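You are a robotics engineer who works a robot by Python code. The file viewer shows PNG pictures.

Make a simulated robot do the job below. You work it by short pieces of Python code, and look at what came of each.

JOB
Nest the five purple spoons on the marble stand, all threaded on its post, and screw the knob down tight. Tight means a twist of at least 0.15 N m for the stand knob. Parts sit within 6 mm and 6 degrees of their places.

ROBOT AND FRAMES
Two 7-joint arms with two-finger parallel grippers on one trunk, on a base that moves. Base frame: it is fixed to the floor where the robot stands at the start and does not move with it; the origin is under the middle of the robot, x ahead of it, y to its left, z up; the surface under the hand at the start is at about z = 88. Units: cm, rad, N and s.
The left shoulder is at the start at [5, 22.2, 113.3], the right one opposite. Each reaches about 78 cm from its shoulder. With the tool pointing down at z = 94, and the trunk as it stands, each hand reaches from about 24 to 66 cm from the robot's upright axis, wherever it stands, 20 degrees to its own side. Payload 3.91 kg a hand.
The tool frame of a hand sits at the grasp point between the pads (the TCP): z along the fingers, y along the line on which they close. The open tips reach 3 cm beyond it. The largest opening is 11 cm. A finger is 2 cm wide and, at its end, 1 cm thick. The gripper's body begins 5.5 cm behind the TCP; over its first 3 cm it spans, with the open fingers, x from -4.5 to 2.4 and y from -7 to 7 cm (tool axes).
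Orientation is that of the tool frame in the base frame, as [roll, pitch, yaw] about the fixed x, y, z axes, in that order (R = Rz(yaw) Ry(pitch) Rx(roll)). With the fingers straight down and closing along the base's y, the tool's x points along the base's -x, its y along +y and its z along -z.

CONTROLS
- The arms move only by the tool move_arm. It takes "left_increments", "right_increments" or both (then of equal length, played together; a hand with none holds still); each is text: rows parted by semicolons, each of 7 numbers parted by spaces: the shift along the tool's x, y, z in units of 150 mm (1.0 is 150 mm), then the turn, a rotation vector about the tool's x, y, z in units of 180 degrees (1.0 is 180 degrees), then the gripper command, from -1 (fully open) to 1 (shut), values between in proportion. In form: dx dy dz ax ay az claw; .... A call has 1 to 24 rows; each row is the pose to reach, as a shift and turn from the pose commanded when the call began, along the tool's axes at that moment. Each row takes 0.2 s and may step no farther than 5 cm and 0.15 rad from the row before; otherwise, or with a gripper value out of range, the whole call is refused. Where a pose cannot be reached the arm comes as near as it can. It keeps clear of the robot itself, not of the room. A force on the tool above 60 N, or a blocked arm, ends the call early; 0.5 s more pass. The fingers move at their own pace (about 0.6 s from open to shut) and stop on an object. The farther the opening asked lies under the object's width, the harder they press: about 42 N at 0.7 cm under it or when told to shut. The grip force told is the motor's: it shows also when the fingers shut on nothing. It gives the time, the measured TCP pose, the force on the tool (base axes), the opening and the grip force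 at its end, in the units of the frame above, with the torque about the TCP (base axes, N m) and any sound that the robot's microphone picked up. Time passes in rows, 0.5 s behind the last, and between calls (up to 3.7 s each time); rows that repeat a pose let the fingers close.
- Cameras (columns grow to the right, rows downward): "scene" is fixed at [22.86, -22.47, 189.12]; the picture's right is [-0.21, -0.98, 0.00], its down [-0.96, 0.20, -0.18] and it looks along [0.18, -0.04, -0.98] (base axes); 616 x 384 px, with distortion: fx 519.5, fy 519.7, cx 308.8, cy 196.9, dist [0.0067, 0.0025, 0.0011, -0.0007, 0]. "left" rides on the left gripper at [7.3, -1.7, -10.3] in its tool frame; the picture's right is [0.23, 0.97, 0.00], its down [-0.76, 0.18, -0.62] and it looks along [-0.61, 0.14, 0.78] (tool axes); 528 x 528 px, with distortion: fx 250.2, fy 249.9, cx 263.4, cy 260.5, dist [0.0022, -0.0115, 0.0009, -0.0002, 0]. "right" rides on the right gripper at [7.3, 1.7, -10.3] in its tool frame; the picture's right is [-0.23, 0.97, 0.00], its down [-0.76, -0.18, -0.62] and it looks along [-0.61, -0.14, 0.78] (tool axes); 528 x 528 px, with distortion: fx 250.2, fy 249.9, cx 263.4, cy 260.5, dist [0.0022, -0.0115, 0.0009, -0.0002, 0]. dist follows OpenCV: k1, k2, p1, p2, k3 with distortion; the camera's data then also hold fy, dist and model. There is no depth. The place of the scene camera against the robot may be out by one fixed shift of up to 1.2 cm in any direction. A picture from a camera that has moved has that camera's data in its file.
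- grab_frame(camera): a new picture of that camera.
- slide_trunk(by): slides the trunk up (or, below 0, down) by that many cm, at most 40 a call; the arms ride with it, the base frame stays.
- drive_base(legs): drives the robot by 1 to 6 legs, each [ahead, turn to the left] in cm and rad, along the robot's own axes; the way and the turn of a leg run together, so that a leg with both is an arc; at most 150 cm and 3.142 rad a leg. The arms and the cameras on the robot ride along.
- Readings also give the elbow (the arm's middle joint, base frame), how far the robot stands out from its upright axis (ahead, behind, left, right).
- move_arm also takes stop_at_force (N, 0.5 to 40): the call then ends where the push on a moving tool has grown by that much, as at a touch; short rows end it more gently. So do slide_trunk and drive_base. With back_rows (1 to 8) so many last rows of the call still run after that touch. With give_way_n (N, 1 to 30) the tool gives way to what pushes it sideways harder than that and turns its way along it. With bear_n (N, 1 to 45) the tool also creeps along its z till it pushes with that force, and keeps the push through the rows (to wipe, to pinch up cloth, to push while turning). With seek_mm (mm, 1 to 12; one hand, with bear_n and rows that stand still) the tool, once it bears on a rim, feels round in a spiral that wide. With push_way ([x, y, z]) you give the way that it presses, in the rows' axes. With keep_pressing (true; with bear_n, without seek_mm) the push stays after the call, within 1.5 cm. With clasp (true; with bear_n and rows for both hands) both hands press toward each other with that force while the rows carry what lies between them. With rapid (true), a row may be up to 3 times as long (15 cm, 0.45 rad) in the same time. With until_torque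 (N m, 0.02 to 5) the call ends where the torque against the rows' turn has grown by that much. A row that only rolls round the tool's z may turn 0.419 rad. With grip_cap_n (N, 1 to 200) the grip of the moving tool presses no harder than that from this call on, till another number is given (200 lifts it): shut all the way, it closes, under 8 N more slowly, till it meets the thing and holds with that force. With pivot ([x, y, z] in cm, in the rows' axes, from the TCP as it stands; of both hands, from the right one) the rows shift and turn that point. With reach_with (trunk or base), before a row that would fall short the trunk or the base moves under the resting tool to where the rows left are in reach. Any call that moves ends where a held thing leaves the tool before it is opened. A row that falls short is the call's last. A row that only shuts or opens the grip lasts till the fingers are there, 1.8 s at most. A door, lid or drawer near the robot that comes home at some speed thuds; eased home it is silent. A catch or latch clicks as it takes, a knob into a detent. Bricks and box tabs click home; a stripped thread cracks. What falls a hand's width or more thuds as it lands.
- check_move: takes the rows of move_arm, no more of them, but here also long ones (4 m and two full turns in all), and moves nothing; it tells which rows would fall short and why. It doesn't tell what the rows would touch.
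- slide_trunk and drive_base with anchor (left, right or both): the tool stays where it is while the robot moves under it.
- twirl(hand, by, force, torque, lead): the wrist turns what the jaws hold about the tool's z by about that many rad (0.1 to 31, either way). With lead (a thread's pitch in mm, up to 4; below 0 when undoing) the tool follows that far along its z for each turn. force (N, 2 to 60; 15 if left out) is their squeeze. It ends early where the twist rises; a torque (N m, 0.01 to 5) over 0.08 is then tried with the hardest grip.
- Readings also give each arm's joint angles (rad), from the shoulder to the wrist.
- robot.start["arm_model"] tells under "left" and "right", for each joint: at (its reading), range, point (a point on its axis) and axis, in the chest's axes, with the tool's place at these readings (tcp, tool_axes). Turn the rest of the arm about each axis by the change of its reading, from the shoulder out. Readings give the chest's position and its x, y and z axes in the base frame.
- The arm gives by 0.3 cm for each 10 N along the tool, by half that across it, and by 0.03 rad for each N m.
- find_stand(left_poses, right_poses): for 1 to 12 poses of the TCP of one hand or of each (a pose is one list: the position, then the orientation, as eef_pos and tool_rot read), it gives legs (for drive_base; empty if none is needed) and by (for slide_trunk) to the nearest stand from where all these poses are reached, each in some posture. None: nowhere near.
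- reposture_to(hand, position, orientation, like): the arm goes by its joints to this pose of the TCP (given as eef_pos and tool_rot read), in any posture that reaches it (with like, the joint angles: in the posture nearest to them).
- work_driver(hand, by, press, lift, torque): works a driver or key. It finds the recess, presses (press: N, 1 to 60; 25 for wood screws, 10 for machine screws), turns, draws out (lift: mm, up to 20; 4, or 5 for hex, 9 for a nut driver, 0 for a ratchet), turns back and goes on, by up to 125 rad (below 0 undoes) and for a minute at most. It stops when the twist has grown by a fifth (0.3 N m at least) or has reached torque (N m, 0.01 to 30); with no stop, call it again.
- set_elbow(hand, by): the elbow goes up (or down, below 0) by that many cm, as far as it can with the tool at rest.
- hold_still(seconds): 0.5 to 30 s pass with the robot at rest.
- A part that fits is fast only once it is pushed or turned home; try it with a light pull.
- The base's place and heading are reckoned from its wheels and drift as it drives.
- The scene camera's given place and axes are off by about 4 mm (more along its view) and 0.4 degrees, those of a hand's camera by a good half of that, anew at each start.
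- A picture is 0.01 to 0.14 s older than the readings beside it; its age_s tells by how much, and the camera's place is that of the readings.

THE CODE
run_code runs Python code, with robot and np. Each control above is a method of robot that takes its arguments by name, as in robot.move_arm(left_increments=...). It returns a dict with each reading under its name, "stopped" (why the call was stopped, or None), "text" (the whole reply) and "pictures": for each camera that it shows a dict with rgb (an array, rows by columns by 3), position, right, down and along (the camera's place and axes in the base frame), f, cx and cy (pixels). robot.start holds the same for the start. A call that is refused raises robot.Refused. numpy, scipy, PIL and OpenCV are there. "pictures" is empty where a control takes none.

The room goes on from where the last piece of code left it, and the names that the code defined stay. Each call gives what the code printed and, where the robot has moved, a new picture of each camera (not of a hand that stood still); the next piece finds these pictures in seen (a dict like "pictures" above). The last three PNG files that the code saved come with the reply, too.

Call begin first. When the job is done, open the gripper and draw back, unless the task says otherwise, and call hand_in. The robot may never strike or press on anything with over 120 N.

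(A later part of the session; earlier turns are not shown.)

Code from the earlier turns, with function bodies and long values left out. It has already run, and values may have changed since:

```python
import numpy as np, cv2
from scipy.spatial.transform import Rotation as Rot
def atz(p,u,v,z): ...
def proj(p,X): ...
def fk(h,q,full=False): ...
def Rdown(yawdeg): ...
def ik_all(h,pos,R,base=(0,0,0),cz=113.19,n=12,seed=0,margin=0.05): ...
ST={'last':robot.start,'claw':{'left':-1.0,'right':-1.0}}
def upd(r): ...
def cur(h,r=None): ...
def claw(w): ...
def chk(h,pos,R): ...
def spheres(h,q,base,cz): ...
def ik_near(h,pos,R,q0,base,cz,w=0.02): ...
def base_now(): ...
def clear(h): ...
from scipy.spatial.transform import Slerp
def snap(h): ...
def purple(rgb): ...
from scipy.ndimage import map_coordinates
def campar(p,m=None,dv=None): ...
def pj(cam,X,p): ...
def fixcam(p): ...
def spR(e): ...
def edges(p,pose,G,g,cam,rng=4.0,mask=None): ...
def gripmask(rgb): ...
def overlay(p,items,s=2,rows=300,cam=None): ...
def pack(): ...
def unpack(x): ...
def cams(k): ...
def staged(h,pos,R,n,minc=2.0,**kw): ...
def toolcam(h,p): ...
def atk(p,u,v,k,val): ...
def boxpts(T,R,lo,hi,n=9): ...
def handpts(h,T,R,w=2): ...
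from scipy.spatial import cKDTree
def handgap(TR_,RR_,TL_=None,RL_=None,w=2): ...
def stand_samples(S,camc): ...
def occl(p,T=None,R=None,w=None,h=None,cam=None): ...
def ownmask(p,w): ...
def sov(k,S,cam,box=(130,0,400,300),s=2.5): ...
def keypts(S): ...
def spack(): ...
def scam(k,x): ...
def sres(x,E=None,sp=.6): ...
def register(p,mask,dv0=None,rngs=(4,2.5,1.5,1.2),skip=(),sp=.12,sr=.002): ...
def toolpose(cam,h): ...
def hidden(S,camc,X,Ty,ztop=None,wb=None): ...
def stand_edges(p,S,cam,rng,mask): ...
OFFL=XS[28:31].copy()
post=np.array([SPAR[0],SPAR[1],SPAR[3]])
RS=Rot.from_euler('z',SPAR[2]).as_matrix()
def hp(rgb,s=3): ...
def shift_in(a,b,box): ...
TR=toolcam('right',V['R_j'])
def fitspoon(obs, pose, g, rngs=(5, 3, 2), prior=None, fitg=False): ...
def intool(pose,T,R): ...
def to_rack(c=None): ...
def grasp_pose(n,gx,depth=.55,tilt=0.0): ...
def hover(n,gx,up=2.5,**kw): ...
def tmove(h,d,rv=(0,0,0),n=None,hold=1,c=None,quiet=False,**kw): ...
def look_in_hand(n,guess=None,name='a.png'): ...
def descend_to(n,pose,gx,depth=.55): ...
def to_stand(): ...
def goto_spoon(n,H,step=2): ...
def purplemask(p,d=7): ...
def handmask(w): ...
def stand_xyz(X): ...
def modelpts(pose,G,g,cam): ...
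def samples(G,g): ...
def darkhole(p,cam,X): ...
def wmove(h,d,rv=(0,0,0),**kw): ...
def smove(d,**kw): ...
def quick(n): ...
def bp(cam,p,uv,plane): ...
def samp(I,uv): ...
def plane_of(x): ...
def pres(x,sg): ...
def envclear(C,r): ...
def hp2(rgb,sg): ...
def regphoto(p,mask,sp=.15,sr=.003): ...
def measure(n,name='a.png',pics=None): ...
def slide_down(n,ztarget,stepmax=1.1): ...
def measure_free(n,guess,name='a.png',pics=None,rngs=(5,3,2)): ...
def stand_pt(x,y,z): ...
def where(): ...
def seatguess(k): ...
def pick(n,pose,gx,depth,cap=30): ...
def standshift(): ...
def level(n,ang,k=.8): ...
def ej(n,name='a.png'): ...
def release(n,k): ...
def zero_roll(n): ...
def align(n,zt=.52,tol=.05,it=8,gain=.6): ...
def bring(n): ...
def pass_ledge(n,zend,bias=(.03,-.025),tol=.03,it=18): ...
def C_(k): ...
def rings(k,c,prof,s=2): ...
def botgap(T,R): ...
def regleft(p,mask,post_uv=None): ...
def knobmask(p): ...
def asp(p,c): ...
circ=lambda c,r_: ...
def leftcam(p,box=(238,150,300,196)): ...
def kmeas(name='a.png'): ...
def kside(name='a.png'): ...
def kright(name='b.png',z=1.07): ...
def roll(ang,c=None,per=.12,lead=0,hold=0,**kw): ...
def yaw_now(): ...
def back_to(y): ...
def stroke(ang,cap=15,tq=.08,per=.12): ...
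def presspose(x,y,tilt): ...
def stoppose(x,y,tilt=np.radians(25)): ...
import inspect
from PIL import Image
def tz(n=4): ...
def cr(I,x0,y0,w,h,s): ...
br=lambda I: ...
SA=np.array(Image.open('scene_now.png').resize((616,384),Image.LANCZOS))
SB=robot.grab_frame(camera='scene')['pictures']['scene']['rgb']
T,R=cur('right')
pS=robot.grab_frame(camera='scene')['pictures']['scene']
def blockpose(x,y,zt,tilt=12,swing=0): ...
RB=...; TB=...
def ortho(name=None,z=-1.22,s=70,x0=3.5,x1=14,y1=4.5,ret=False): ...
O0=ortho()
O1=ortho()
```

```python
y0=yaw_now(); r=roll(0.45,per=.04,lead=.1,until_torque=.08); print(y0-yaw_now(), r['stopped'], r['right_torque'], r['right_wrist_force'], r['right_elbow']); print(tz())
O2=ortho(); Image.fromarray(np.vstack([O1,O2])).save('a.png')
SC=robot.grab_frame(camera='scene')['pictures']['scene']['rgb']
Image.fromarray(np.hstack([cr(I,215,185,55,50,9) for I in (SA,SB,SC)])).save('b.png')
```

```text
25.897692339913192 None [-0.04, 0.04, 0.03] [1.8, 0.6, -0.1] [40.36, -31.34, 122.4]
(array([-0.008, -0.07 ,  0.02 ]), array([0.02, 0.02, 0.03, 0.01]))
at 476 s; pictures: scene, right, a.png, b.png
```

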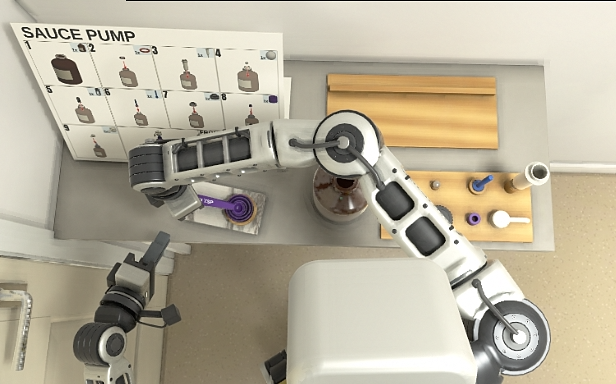

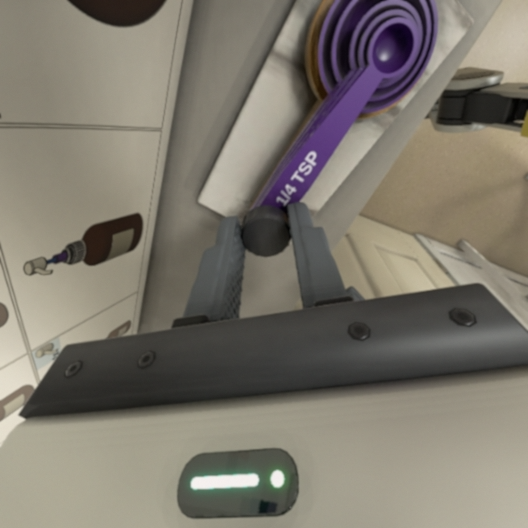

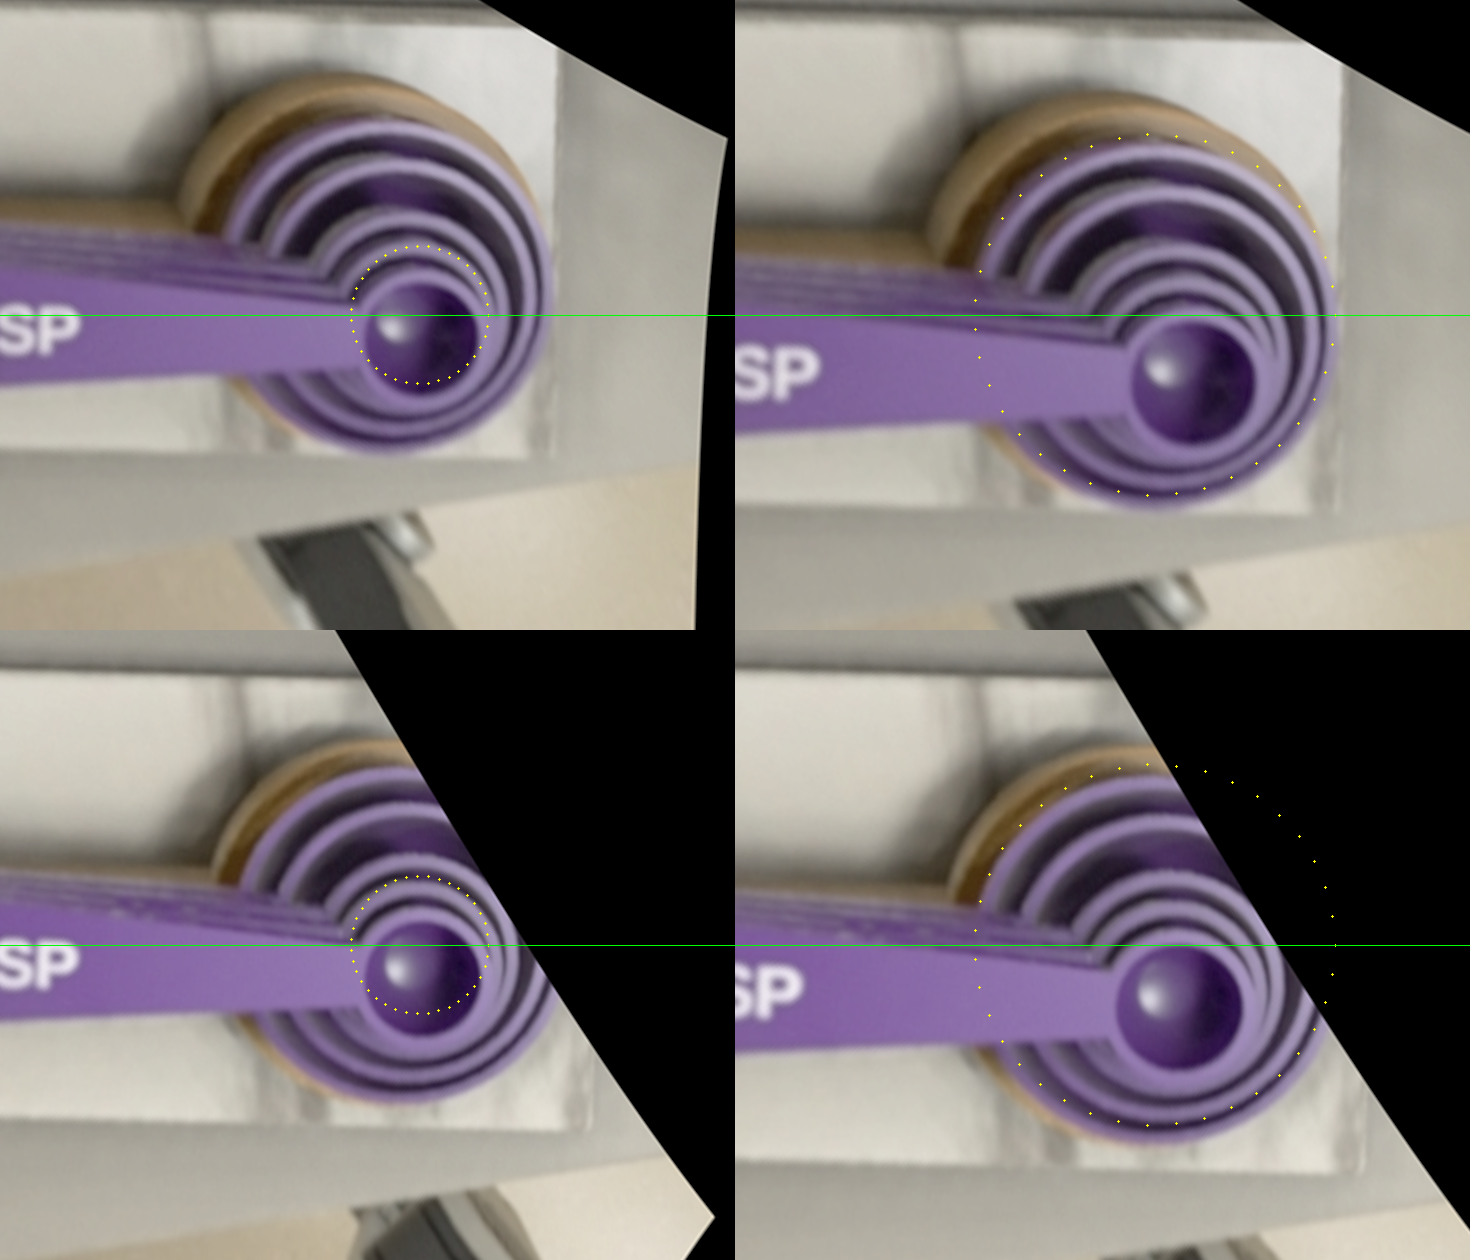

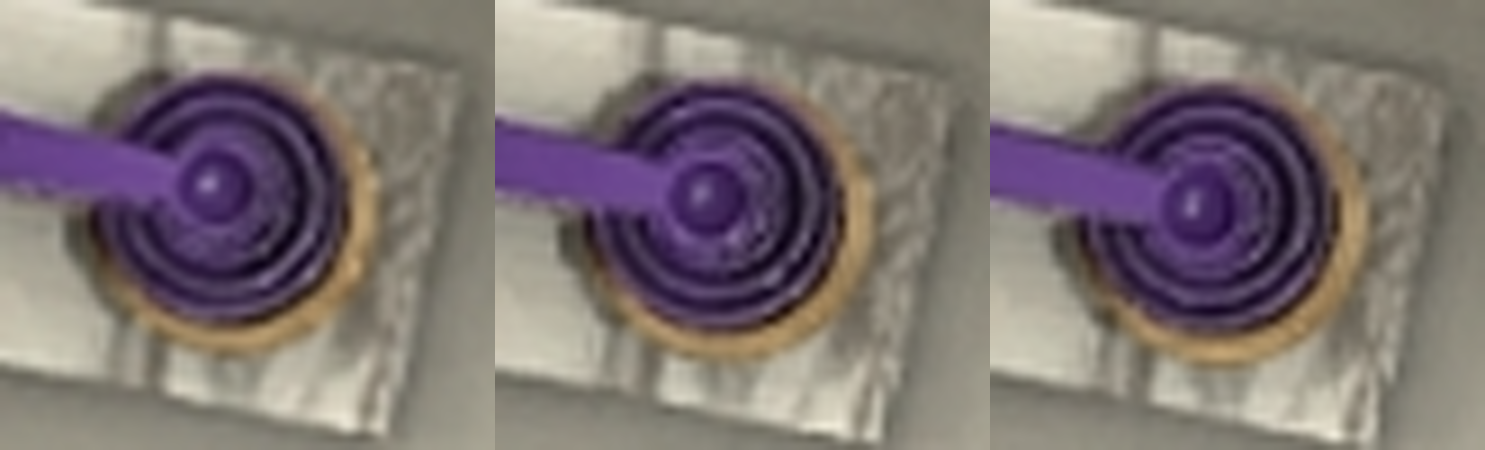

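```python
def hands(T,R,h,w):
    P=[]
    def box(x0,x1,y0,y1,z0,z1,d=.35):
        g=np.stack(np.meshgrid(np.linspace(x0,x1,max(2,int((x1-x0)/d))),np.linspace(y0,y1,max(2,int((y1-y0)/d))),np.linspace(z0,z1,max(2,int((z1-z0)/d)))),-1).reshape(-1,3); P.append(g)
    for s in (1,-1):
        a,b=sorted([s*w/2,s*(w/2+1.0)]); box(-1,1,a,b,0,2.6)
        a,b=sorted([s*w/2,s*(w/2+1.6)]); box(-1.1,1.1,a,b,-5.5,0)
    box(-4.5,2.4,-7,7,-8.5,-5.5,.6); box(-5,4.5,-5,5,-16,-8.5,.8)
    cy=1.7 if h=='right' else -1.7; box(5.3,9.6,cy-2.2,cy+2.2,-13.5,-8.8,.6)
    return T+np.vstack(P)@R.T
def gap2(T,R,w,TL,RL,wl=0.1):
    A=hands(T,R,'right',w); B=hands(TL,RL,'left',wl); d,i=cKDTree(A).query(B); k=d.argmin(); return round(float(d[k]),1),((B[k]-TL)@RL).round(1)
T,R=cur('right')
for (x,tilt,sw) in [(5.6,10,0),(5.6,15,0),(5.6,10,10)]:
    TB,RB=blockpose(x,-0.7,-1.8,tilt,sw); print(x,tilt,sw,TB.round(1),'minz',hands(TB,RB,'left',.1)[:,2].min().round(1))
    print('  ',[(y,)+tuple(map(str,gap2(T,Rdown(y),3.7,TB,RB))) for y in range(341,190,-15)])
b,cz=base_now(); q=np.array(ST['last']['left_joint angles']); TL,RL=cur('left')
TB,RB=blockpose(5.6,-0.7,-1.8,12,0); TA,_=blockpose(5.6,-4.5,-1.0,12,0)
sl=Slerp([0,1],Rot.from_matrix([RL,RB]))
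for f_ in np.linspace(0,1,6):
    p_=TL+(TA-TL)*f_; R_=sl(f_).as_matrix(); o=ik_near('left',p_,R_,q,b,cz); q=o[0] if isinstance(o,tuple) else o
    C,rr=spheres('left',q,b,cz)
    print(round(f_,1),p_.round(1),np.round(q,2),{k:round(float(v),1) for k,v in envclear(C[2:],rr[2:]).items()},gap2(T,R,2.7,p_,R_)[0],hands(p_,R_,'left',.1)[:,2].min().round(1))
```

```text
5.6 10 0 [40.1 -7.9 93.3] minz 89.8
   [(341, '1.9', '[ 1.  -1.   2.2]'), (326, '2.0', '[ 1.  -1.1  2.6]'), (311, '1.8', '[ 1.  -1.1  2.6]'), (296, '2.0', '[ 1.  -1.   2.2]'), (281, '2.2', '[ 1.1 -1.6 -0. ]'), (266, '2.4', '[ 1.1 -1.6 -0. ]'), (251, '3.0', '[ 1.1 -1.6 -0. ]'), (236, '3.1', '[ 9.6 -3.9 -8.8]'), (221, '3.0', '[ 9.6  0.5 -8.8]'), (206, '1.6', '[ 9.6 -1.  -8.8]'), (191, '1.2', '[ 9.6 -3.9 -8.8]')]
5.6 15 0 [40.1 -7.9 93.5] minz 90.6
   [(341, '1.9', '[ 1.  -1.1  2.2]'), (326, '2.0', '[ 1.  -1.1  2.6]'), (311, '1.8', '[ 1.  -1.1  2.6]'), (296, '1.3', '[ 9.6 -3.2 -8.8]'), (281, '1.7', '[ 9.6 -3.9 -8.8]'), (266, '2.4', '[ 9.6 -3.9 -8.8]'), (251, '2.4', '[ 9.6 -3.9 -8.8]'), (236, '2.1', '[ 9.6 -3.9 -8.8]'), (221, '1.8', '[ 9.6  0.5 -8.8]'), (206, '0.3', '[ 9.6 -1.  -8.8]'), (191, '0.3', '[ 9.6 -2.4 -8.8]')]
5.6 10 10 [39.9 -8.3 93.3] minz 89.8
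   [(341, '1.9', '[ 1.  -1.   2.6]'), (326, '2.0', '[ 1.  -1.   2.6]'), (311, '1.8', '[ 1.  -1.   2.6]'), (296, '2.0', '[ 1.  -1.   2.6]'), (281, '2.5', '[ 1.  -1.   1.7]'), (266, '2.9', '[ 1.1 -1.7  0. ]'), (251, '3.4', '[ 1.1 -1.7  0. ]'), (236, '4.2', '[ 1.1 -1.7  0. ]'), (221, '2.8', '[ 9.6 -0.2 -8.8]'), (206, '1.8', '[ 9.6 -2.4 -8.8]'), (191, '1.7', '[ 9.6 -3.9 -8.8]')]
0.0 [36.9  3.1 94.9] [-0.03  0.5  -0.13  2.1   1.04 -1.03  0.93] {'wall': 9.7, 'back': 36.2, 'sheet': 14.3, 'tab': 2.8, 'bot': 27.3, 'hd': 2.7} 4.4 91.5
0.2 [36.8  1.2 94.7] [-0.08  0.39 -0.1   2.1   1.05 -1.02  1.16] {'wall': 10.9, 'back': 35.8, 'sheet': 13.9, 'tab': 2.8, 'bot': 25.4, 'hd': 4.0} 4.2 90.0
0.4 [36.8 -0.7 94.6] [-0.14  0.26 -0.07  2.11  1.05 -1.01  1.38] {'wall': 12.7, 'back': 35.4, 'sheet': 13.4, 'tab': 2.8, 'bot': 23.4, 'hd': 5.6} 3.8 88.9
0.6 [36.7 -2.6 94.4] [-0.2   0.12 -0.04  2.12  1.02 -0.98  1.6 ] {'wall': 14.9, 'back': 35.0, 'sheet': 13.0, 'tab': 2.8, 'bot': 21.6, 'hd': 7.9} 3.3 88.7
0.8 [36.7 -4.5 94.3] [-0.27 -0.04 -0.03  2.13  0.98 -0.96  1.81] {'wall': 17.6, 'back': 34.5, 'sheet': 12.5, 'tab': 2.8, 'bot': 19.8, 'hd': 10.6} 3.5 89.4
1.0 [36.6 -6.4 94.2] [-0.35 -0.21 -0.03  2.14  0.92 -0.93  2.02] {'wall': 20.7, 'back': 34.1, 'sheet': 12.0, 'tab': 2.7, 'bot': 18.0, 'hd': 13.7} 4.0 90.9
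at 476 s; pictures: none, as the robot has not moved
```

```python
TB,RB=blockpose(5.6,-0.7,-1.8,10,8); TA,_=blockpose(5.6,-5.0,-1.2,10,8); TA=TA-OFFL
print(TA, gap2(T,R,2.7,TA,RB)); chk('left',TA,RB)
ok=staged('left',TA,RB,5,minc=1.5,c=claw(0.0),stop_at_force=8)
r=ST['last']; print(r['left_eef_pos'],r['left_grip_width'],r['left_grasp_force'],r['right_eef_pos'],r['right_wrist_force'],r['right_elbow'])
```

```text
[35.95  -6.456 93.404] (4.6, array([ 1. , -1.1,  2.6]))
every row is in reach
1 [36.74, 1.22, 94.47] elb [-5.63, 8.3, 94.16] q [-0.11  0.38 -0.09  2.11  1.05 -0.98  1.14] tab 2.7 cz 121.92
2 [36.48, -0.69, 94.32] elb [-6.55, 4.31, 92.88] q [-0.19  0.24 -0.06  2.12  1.06 -0.94  1.35] tab 2.7 cz 121.92
3 [36.26, -2.6, 94.03] elb [-7.53, -1.52, 92.64] q [-0.27  0.08 -0.04  2.13  1.01 -0.87  1.54] tab 2.5 cz 121.92
4 [36.2, -4.59, 93.63] elb [-8.21, -5.98, 93.33] q [-0.35 -0.06 -0.07  2.13  0.97 -0.79  1.77] tab 2.3 cz 121.94
5 [36.05, -6.5, 93.54] elb [-10.85, -3.44, 93.65] q [-0.4   0.06 -0.26  2.14  0.74 -0.49  2.36] tab 2.2 cz 121.91
[36.05, -6.5, 93.54] 0.0 32.1 [45.4, -3.86, 96.57] [2.0, -0.5, 0.7] [40.38, -31.48, 122.23]
at 483 s; pictures: scene, left
```

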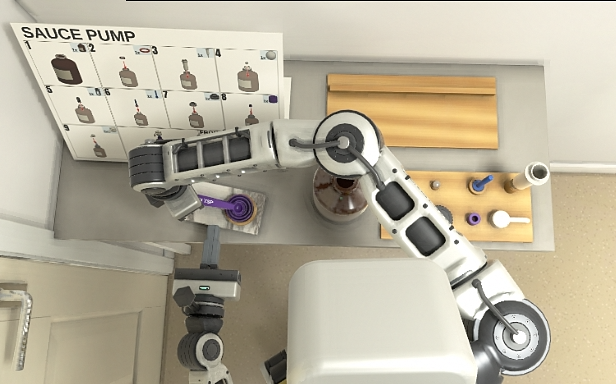

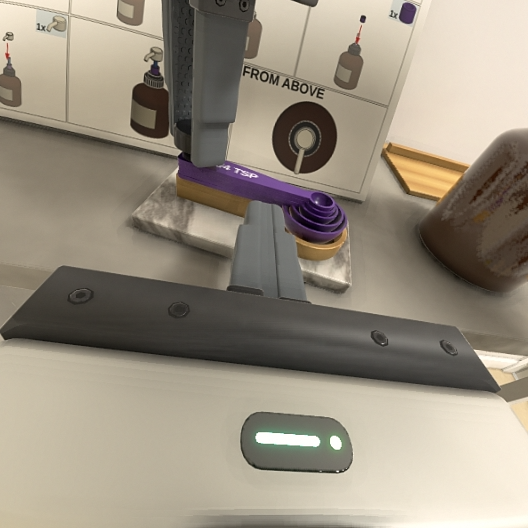

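```python
def lview():
    pR=dict(TR); pR['rgb']=snap('right')['rgb']; T,R=cur('right'); TL,RL=cur('left'); TL=TL+OFFL
    P0=T+R@np.array([0,.05,0]); P0[2]=post[2]
    tipw=TL+RL@np.array([0,0,2.5]); print('left tip in stand (kinematics)',((tipw-P0)@RS).round(2))
    E=np.array([[x,y,2.5] for x in np.linspace(-.9,.9,5) for y in (-.6,0,.6)]); Ew=TL+E@RL.T
    I=cv2.resize(br(pR['rgb'][20:260,220:480]),None,fx=4,fy=4,interpolation=cv2.INTER_CUBIC)
    for u in proj(TR,(Ew-T)@R): cv2.circle(I,(int((u[0]-220+.5)*4),int((u[1]-20+.5)*4)),2,(0,255,0),-1)
    H=P0+np.array([[x,y,-1.22] for x in np.linspace(0,9.5,20) for y in (0,)])@RS.T
    for u in proj(TR,(H-T)@R): cv2.circle(I,(int((u[0]-220+.5)*4),int((u[1]-20+.5)*4)),2,(255,255,0),-1)
    Image.fromarray(I).save('a.png')
    pL=snap('left'); Image.fromarray(br(cr(pL['rgb'],150,110,240,180,4))).save('b.png')
lview()
```

```text
left tip in stand (kinematics) [ 5.81 -4.93 -1.06]
at 483 s; pictures: a.png, b.png
```

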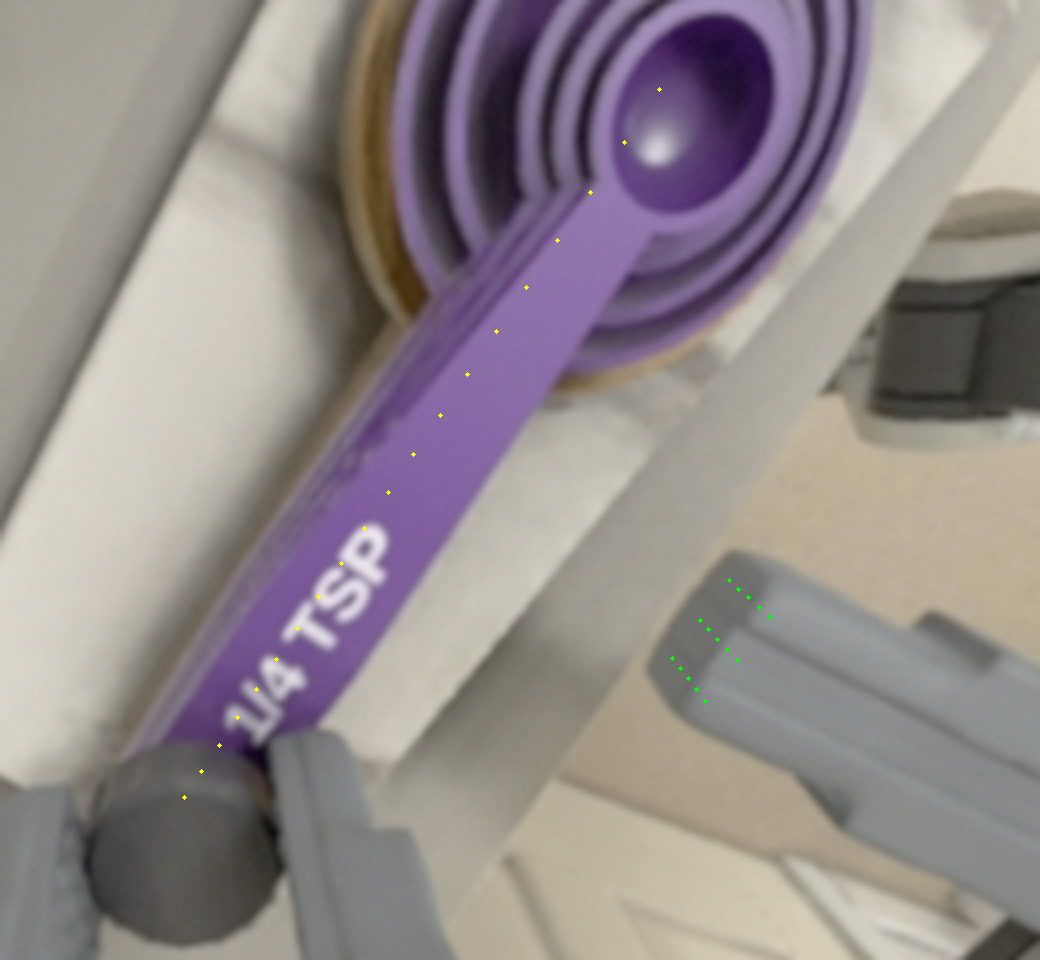

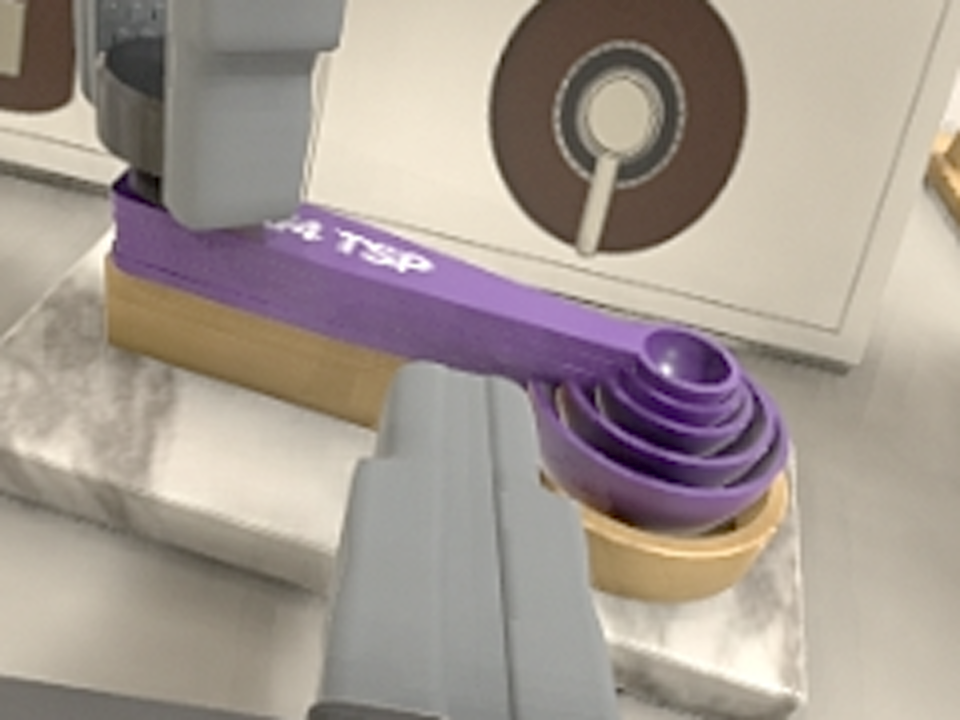

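```python
def lmove(d,**kw): return wmove('left',RS@np.array(d,float),quiet=True,**kw)
r=lmove([-0.5,3.15,-0.6],n=8,hold=2,c=claw(0.1),stop_at_force=3); print(r['stopped'],r['left_wrist_force'],r['left_grip_width'],r['left_elbow'],r['left_joint angles'],r['right_elbow'])
lview()
```

```text
None [-1.1, -0.2, -0.2] 0.0 [-7.74, -2.74, 92.99] [-0.288, 0.059, -0.316, 2.046, 0.639, -0.45, 2.473] [40.09, -31.63, 122.35]
left tip in stand (kinematics) [ 5.41 -1.84 -1.74]
at 486 s; pictures: scene, left, a.png, b.png
```

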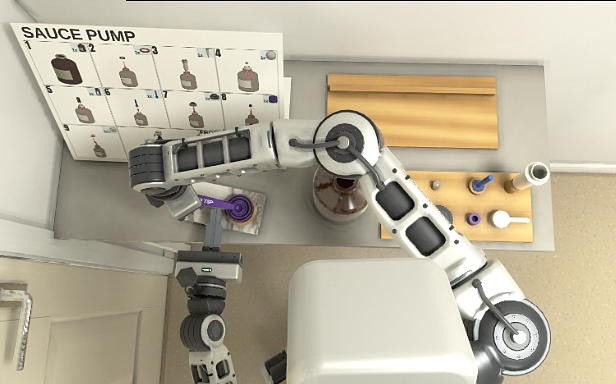

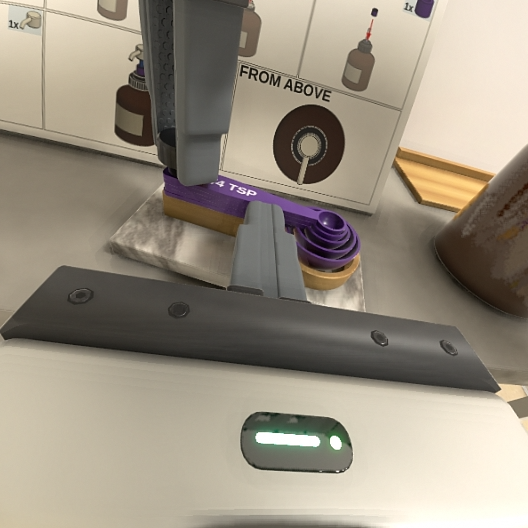

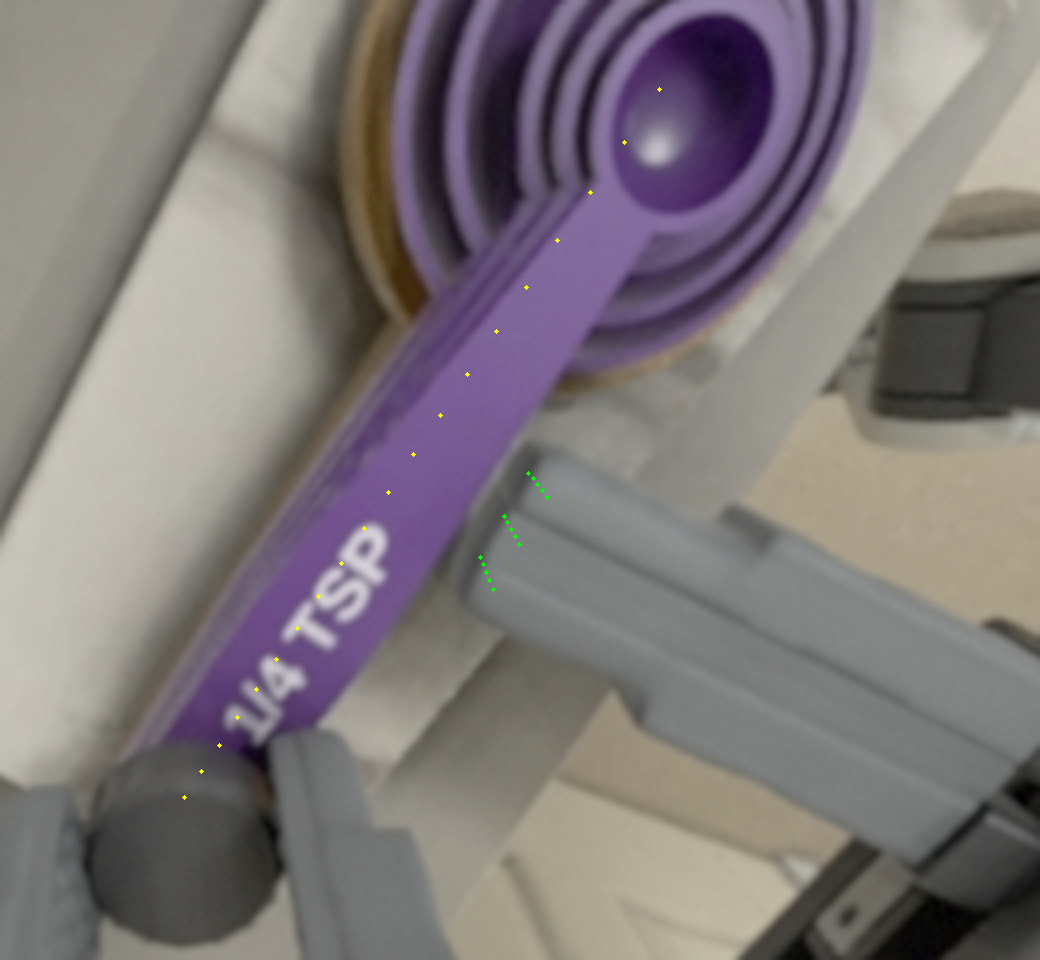

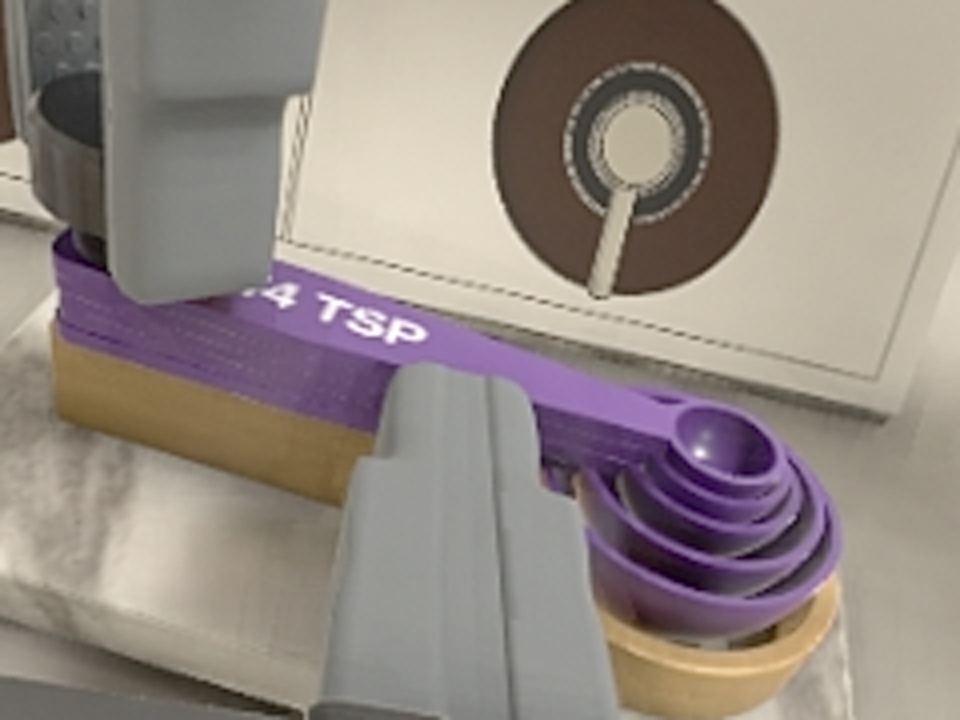

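```python
def topbowl():
    O=ortho(); I=O[:,:O.shape[1]//2].astype(np.float32); g=cv2.GaussianBlur(I[...,1],(0,0),1.5); s=70
    c=np.array([9.5,-.3]); angs=np.linspace(0,2*np.pi,36,endpoint=False); best=None
    def sc(c,r):
        f=lambda rr: map_coordinates(g,[(4.5-c[1]-rr*np.sin(angs))*s,(c[0]+rr*np.cos(angs)-3.5)*s],order=1)
        return np.minimum(f(r+.07)-f(r-.07),25).mean()
    for x in np.arange(9.3,9.8,.02):
        for y in np.arange(-.9,.7,.02):
            v=sc((x,y),.83)
            if best is None or v>best[0]: best=(v,x,y)
    return np.round(best,2)
print(topbowl())
for d in (0.4,0.15,0.15):
    r=lmove([0,d,0],n=3,hold=1,stop_at_force=2.5); TL,RL=cur('left'); print(((TL+OFFL+RL@[0,0,2.5]-post)@RS).round(2), r['left_wrist_force'], topbowl())
    if r['stopped'] or topbowl()[2]>-.3: break
lview()
```

```text
[25.    9.48 -0.44]
left pos [39.27, -7.48, 92.88] rot [3.115, -1.398, -0.243] F [-1.4, 0.8, -0.1] T [-0.01, 0.01, 0.05] w 0.0 gf 32.4 
   q [-0.281, 0.052, -0.318, 2.037, 0.637, -0.452, 2.471] elb [-7.35, -2.72, 92.87] chest z 121.91 stopped stopped in row 4 (left hand): the force on the tool changed by as much as was asked; the commanded pose now lies on the row's line, as far along as the tool got
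[ 5.17 -1.55 -1.72] [-1.4, 0.8, -0.1] [25.    9.48 -0.46]
left tip in stand (kinematics) [ 5.41 -1.58 -1.72]
at 487 s; pictures: scene, a.png, b.png
```

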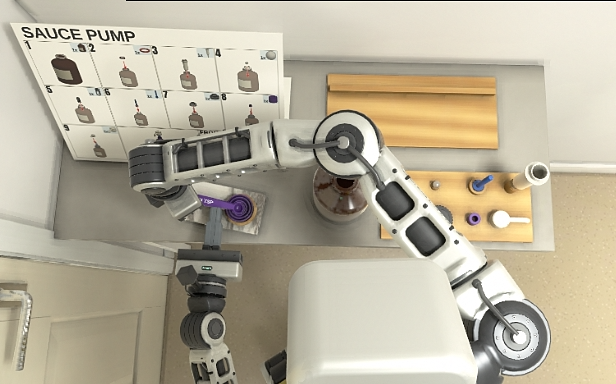

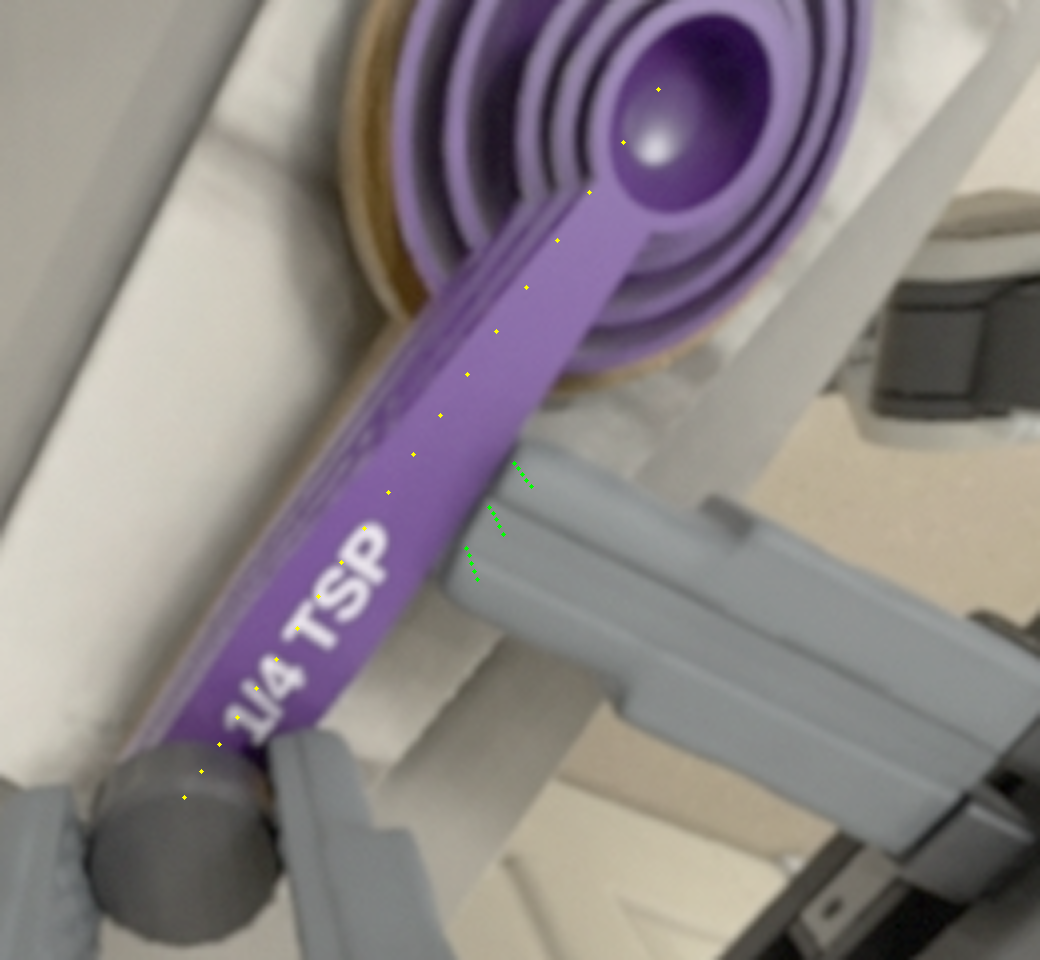

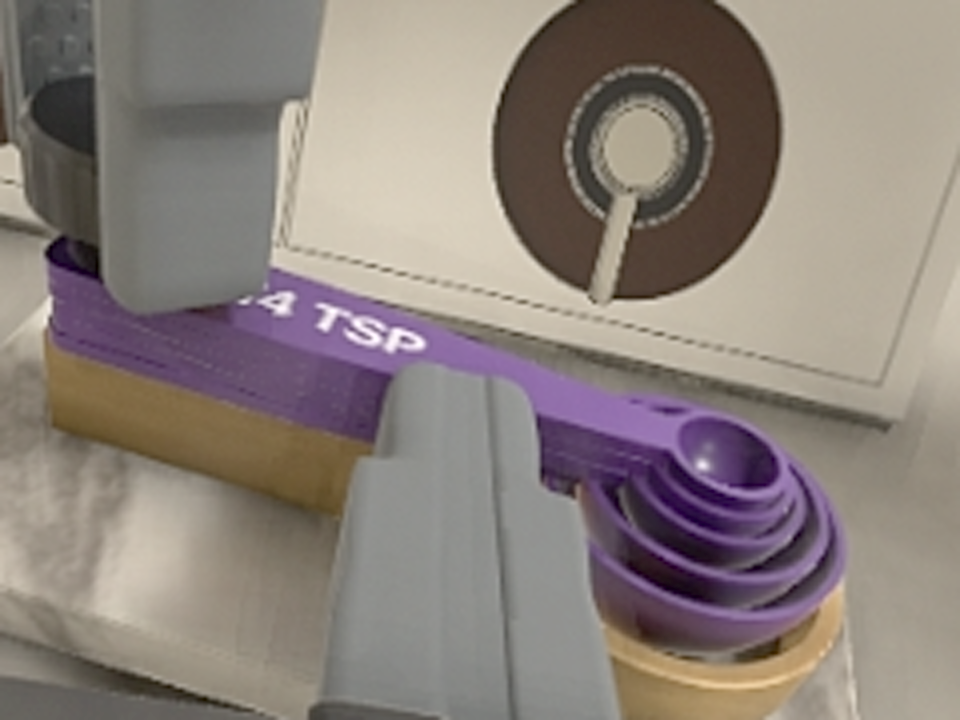

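```python
def LF(s=1.0):
    r=upd(robot.hold_still(seconds=s)); return (np.array(r['left_mean force'])@RS).round(2),(np.array(r['right_mean force'])@RS).round(2)
def slabedge():
    # +y edge of the slab top, in the tool-hung stand frame, at x=6..10
    rgb=snap('right')['rgb']; g=cv2.GaussianBlur(rgb.astype(np.float32).mean(2),(0,0),.6); T,R=cur('right'); P0=T+R@np.array([0,.05,0]); P0[2]=post[2]; out=[]
    for x in (1,3,5,7,9):
        ys=np.arange(3.2,4.8,.02); v=0
        for dx in np.linspace(-.5,.5,7):
            W=P0+np.c_[ys*0+x+dx,ys,ys*0-4.915]@RS.T; uv=proj(TR,(W-T)@R); v=v+map_coordinates(g,[uv[:,1],uv[:,0]],order=1)
        d=v[6:]-v[:-6]; out.append(ys[3+d.argmin()])
    return np.round(out,2)
print(LF(),topbowl(),slabedge())
r=lmove([0,0.12,0],n=3,hold=1,stop_at_force=5)
print(LF(),topbowl(),slabedge())
lview()
```

```text
(array([ 0.23, -1.23, -0.11]), array([-0.17,  0.46,  0.23])) [25.    9.48 -0.46] [3.98 3.92 3.88 3.84 3.78]
(array([-1.07, -2.55, -0.34]), array([0.09, 0.63, 0.29])) [25.    9.46 -0.44] [3.98 3.92 3.88 3.84 3.78]
left tip in stand (kinematics) [ 5.41 -1.56 -1.71]
at 490 s; pictures: scene, a.png, b.png
```

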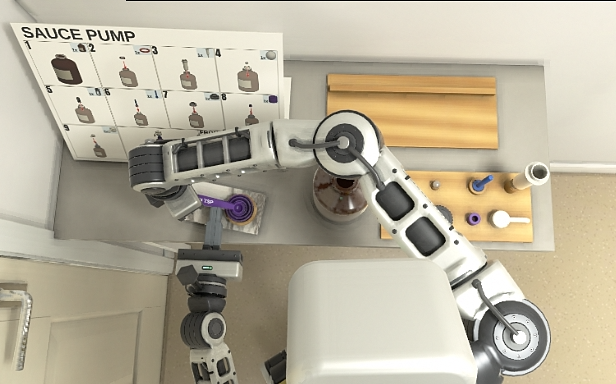

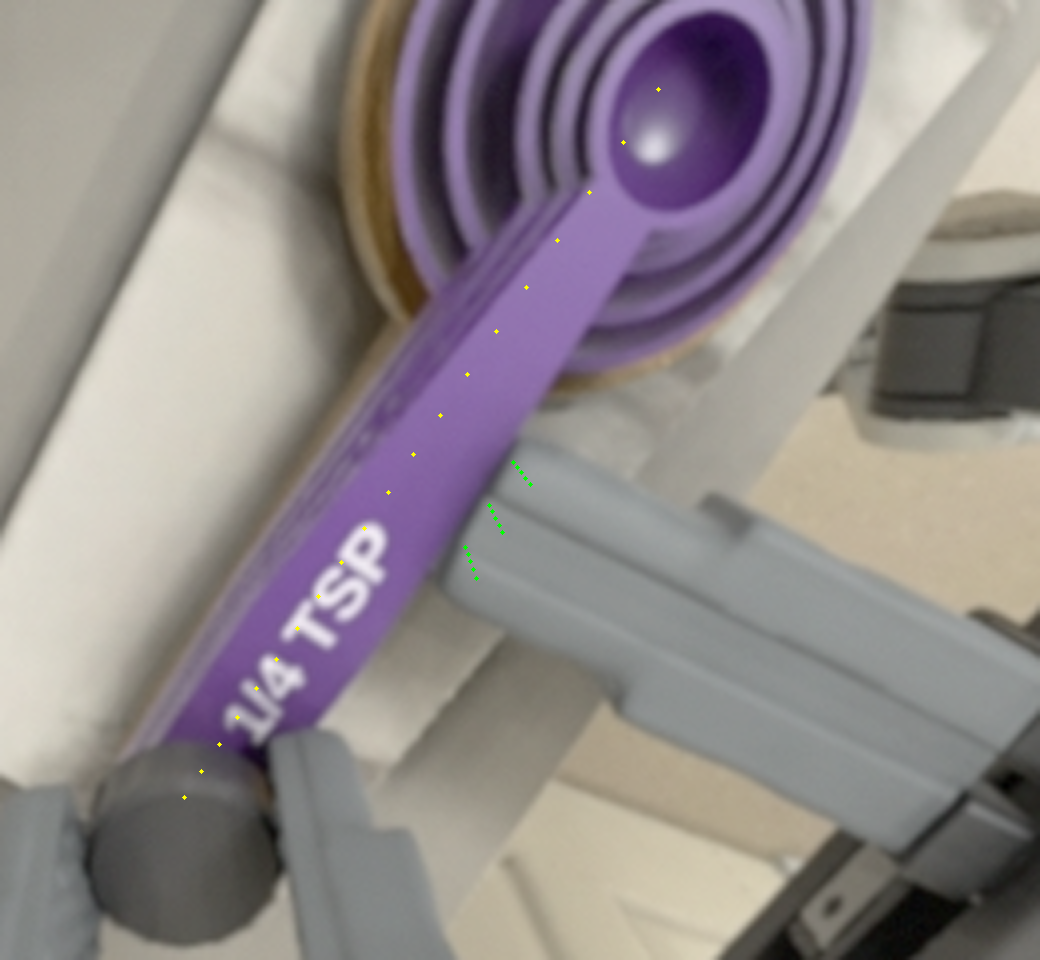

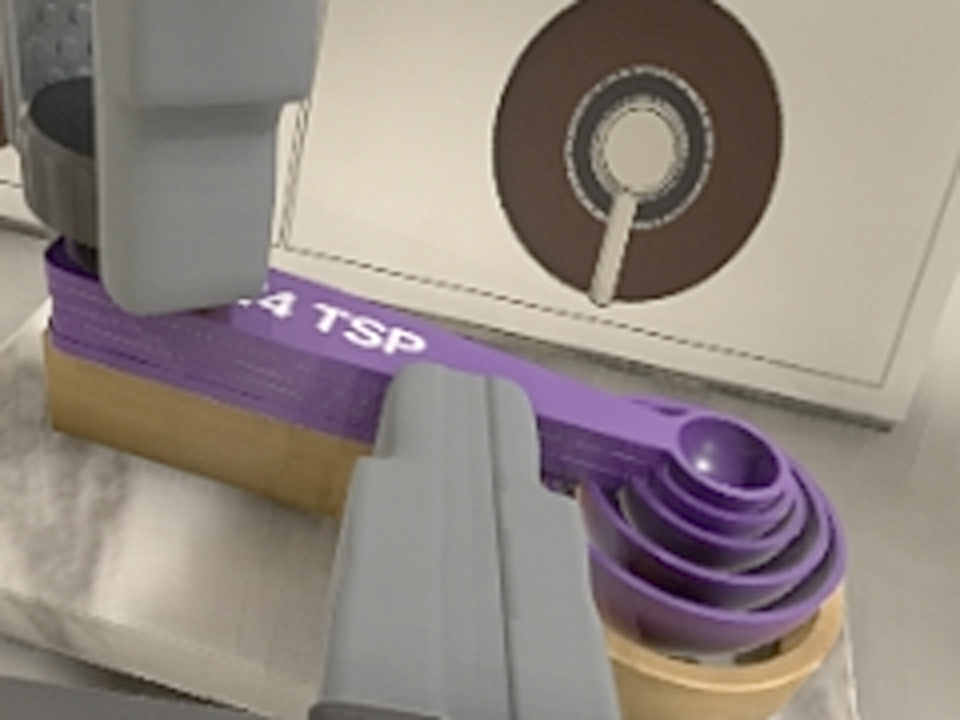

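```python
print(tz())
y0=yaw_now(); r=roll(0.96,per=.04,lead=.1,until_torque=.1); print(y0-yaw_now(), r['stopped'], r['right_torque'], r['right_wrist_force'], r['right_elbow']); print(tz())
print(LF(),topbowl(),slabedge()); ortho('a.png'); print(yaw_now())
```

```text
(array([-0.01 ,  0.005,  0.04 ]), array([0.04, 0.07, 0.04, 0.01]))
right pos [45.4, -3.85, 96.58] rot [-3.141, -0.003, -1.246] F [1.0, -0.1, -0.4] T [0.01, 0.04, -0.07] w 2.72 gf 12.3 
   q [1.6, -0.038, -1.861, 1.121, 1.724, -1.328, -0.436] elb [40.38, -31.31, 122.17] chest z 121.91 stopped stopped in row 2 (right hand): the torque grew by the amount asked; the commanded pose is now the measured one
0.9740282517224159 stopped in row 2 (right hand): the torque grew by the amount asked; the commanded pose is now the measured one [0.01, 0.04, -0.07] [1.0, -0.1, -0.4] [40.38, -31.31, 122.17]
(array([-0.002,  0.005, -0.032]), array([-0.03, -0.04, -0.03, -0.03]))
(array([ 0.03, -0.42,  0.14]), array([-0.14,  0.44, -0.15])) [25.    9.5  -0.42] [4.   3.94 3.9  3.84 3.8 ]
289.0678249628041
at 496 s; pictures: scene, a.png
```

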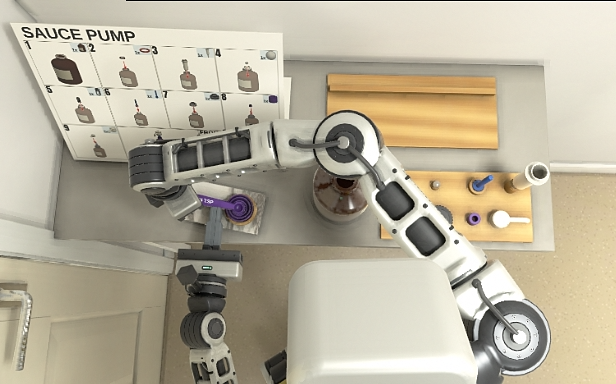

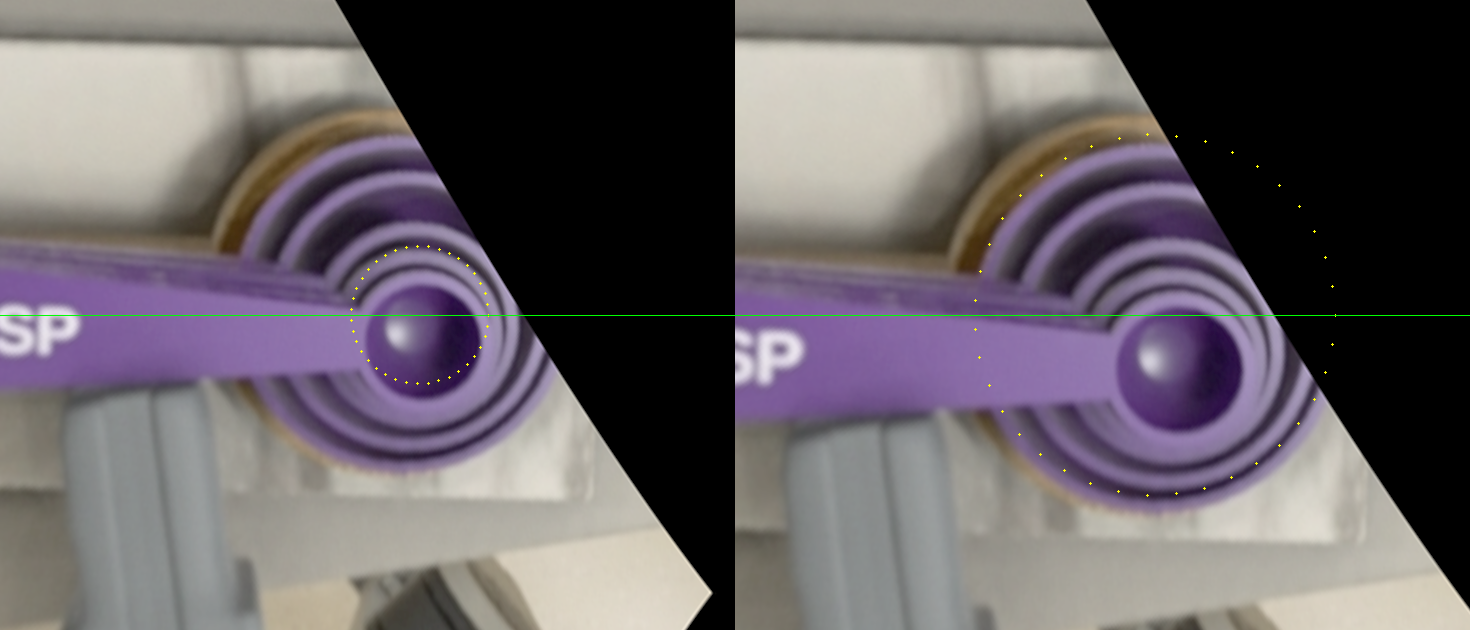

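```python
def tighten(ang,tq,per=.02):
    y0=yaw_now(); r=roll(ang,per=per,lead=0,until_torque=tq)
    print('turned %.1f'%(y0-yaw_now()),'| stop:',r['stopped'],'| T',r['right_torque'],'F',r['right_wrist_force'],'LF',(np.array(r['left_wrist_force'])@RS).round(1),'gf',r['right_grasp_force'])
    print(' rest',tz(),LF(.5)); print(' bowl',topbowl(),'slab',slabedge(),'yaw %.1f'%yaw_now()); return r
r=tighten(0.3,0.18)
```

```text
right pos [45.4, -3.85, 96.58] rot [3.141, -0.005, -1.261] F [0.0, 1.2, -0.6] T [-0.02, 0.11, 0.03] w 2.74 gf 12.4 
   q [1.599, -0.038, -1.857, 1.119, 1.723, -1.33, -0.422] elb [40.38, -31.31, 122.17] chest z 121.91 stopped stopped in row 3 (right hand): the torque grew by the amount asked; the commanded pose is now the measured one
turned 1.3 | stop: stopped in row 3 (right hand): the torque grew by the amount asked; the commanded pose is now the measured one | T [-0.02, 0.11, 0.03] F [0.0, 1.2, -0.6] LF [0.4 0.1 0.8] gf 12.4
 rest (array([ 0.   , -0.012,  0.02 ]), array([0.01, 0.02, 0.01, 0.04])) (array([-0.04, -0.47, -0.46]), array([-0.04,  0.42, -0.41]))
 bowl [25.    9.5  -0.34] slab [4.   3.94 3.9  3.86 3.76] yaw 287.9
at 499 s; pictures: scene
```

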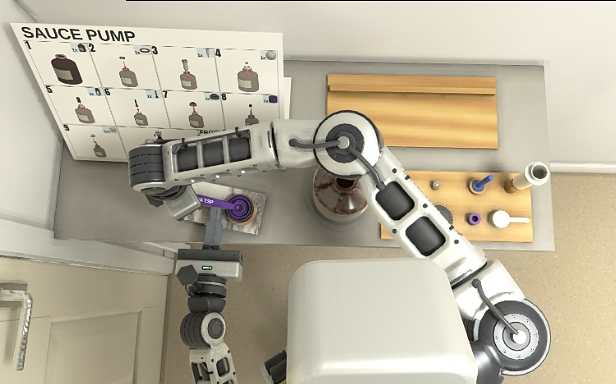

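```python
log=[]
def nudge(a):
    r=roll(a,per=.01,lead=0,hold=1); t0=r['right_torque'][2]; m,v=tz(3); lf,rf=LF(.5); yn=yaw_now(); sb=slabedge(); tb=topbowl()
    print('yaw %.1f Tz end %.2f rest'%(yn,t0),v,'LF',lf,'RF',rf,'bowl',tb[2],'slab',sb[[0,4]],'w',r['right_grip_width']); log.append((yn,t0,v.mean(),lf[1])); return max(v.mean(),t0-.04)
for i in range(4):
    if nudge(0.02)>0.24: break
```

```text
yaw 286.6 Tz end 0.07 rest [0.04 0.01 0.07] LF [ 0.08 -0.47  0.78] RF [ 0.02  0.53 -0.02] bowl -0.42 slab [3.98 3.8 ] w 2.74
yaw 285.6 Tz end 0.01 rest [0.03 0.01 0.04] LF [ 0.16 -0.34  0.47] RF [2.59 0.81 0.2 ] bowl -0.34 slab [4.   3.82] w 2.74
yaw 284.8 Tz end 0.01 rest [0.01 0.04 0.  ] LF [-0.17  0.21 -0.31] RF [ 0.08  0.28 -1.02] bowl -0.34 slab [3.96 3.74] w 2.74
yaw 283.5 Tz end 0.06 rest [0.08 0.01 0.05] LF [-0.05  0.06  0.16] RF [ 0.43  0.17 -0.93] bowl -0.34 slab [4.   3.78] w 2.74
at 511 s; pictures: scene, right
```

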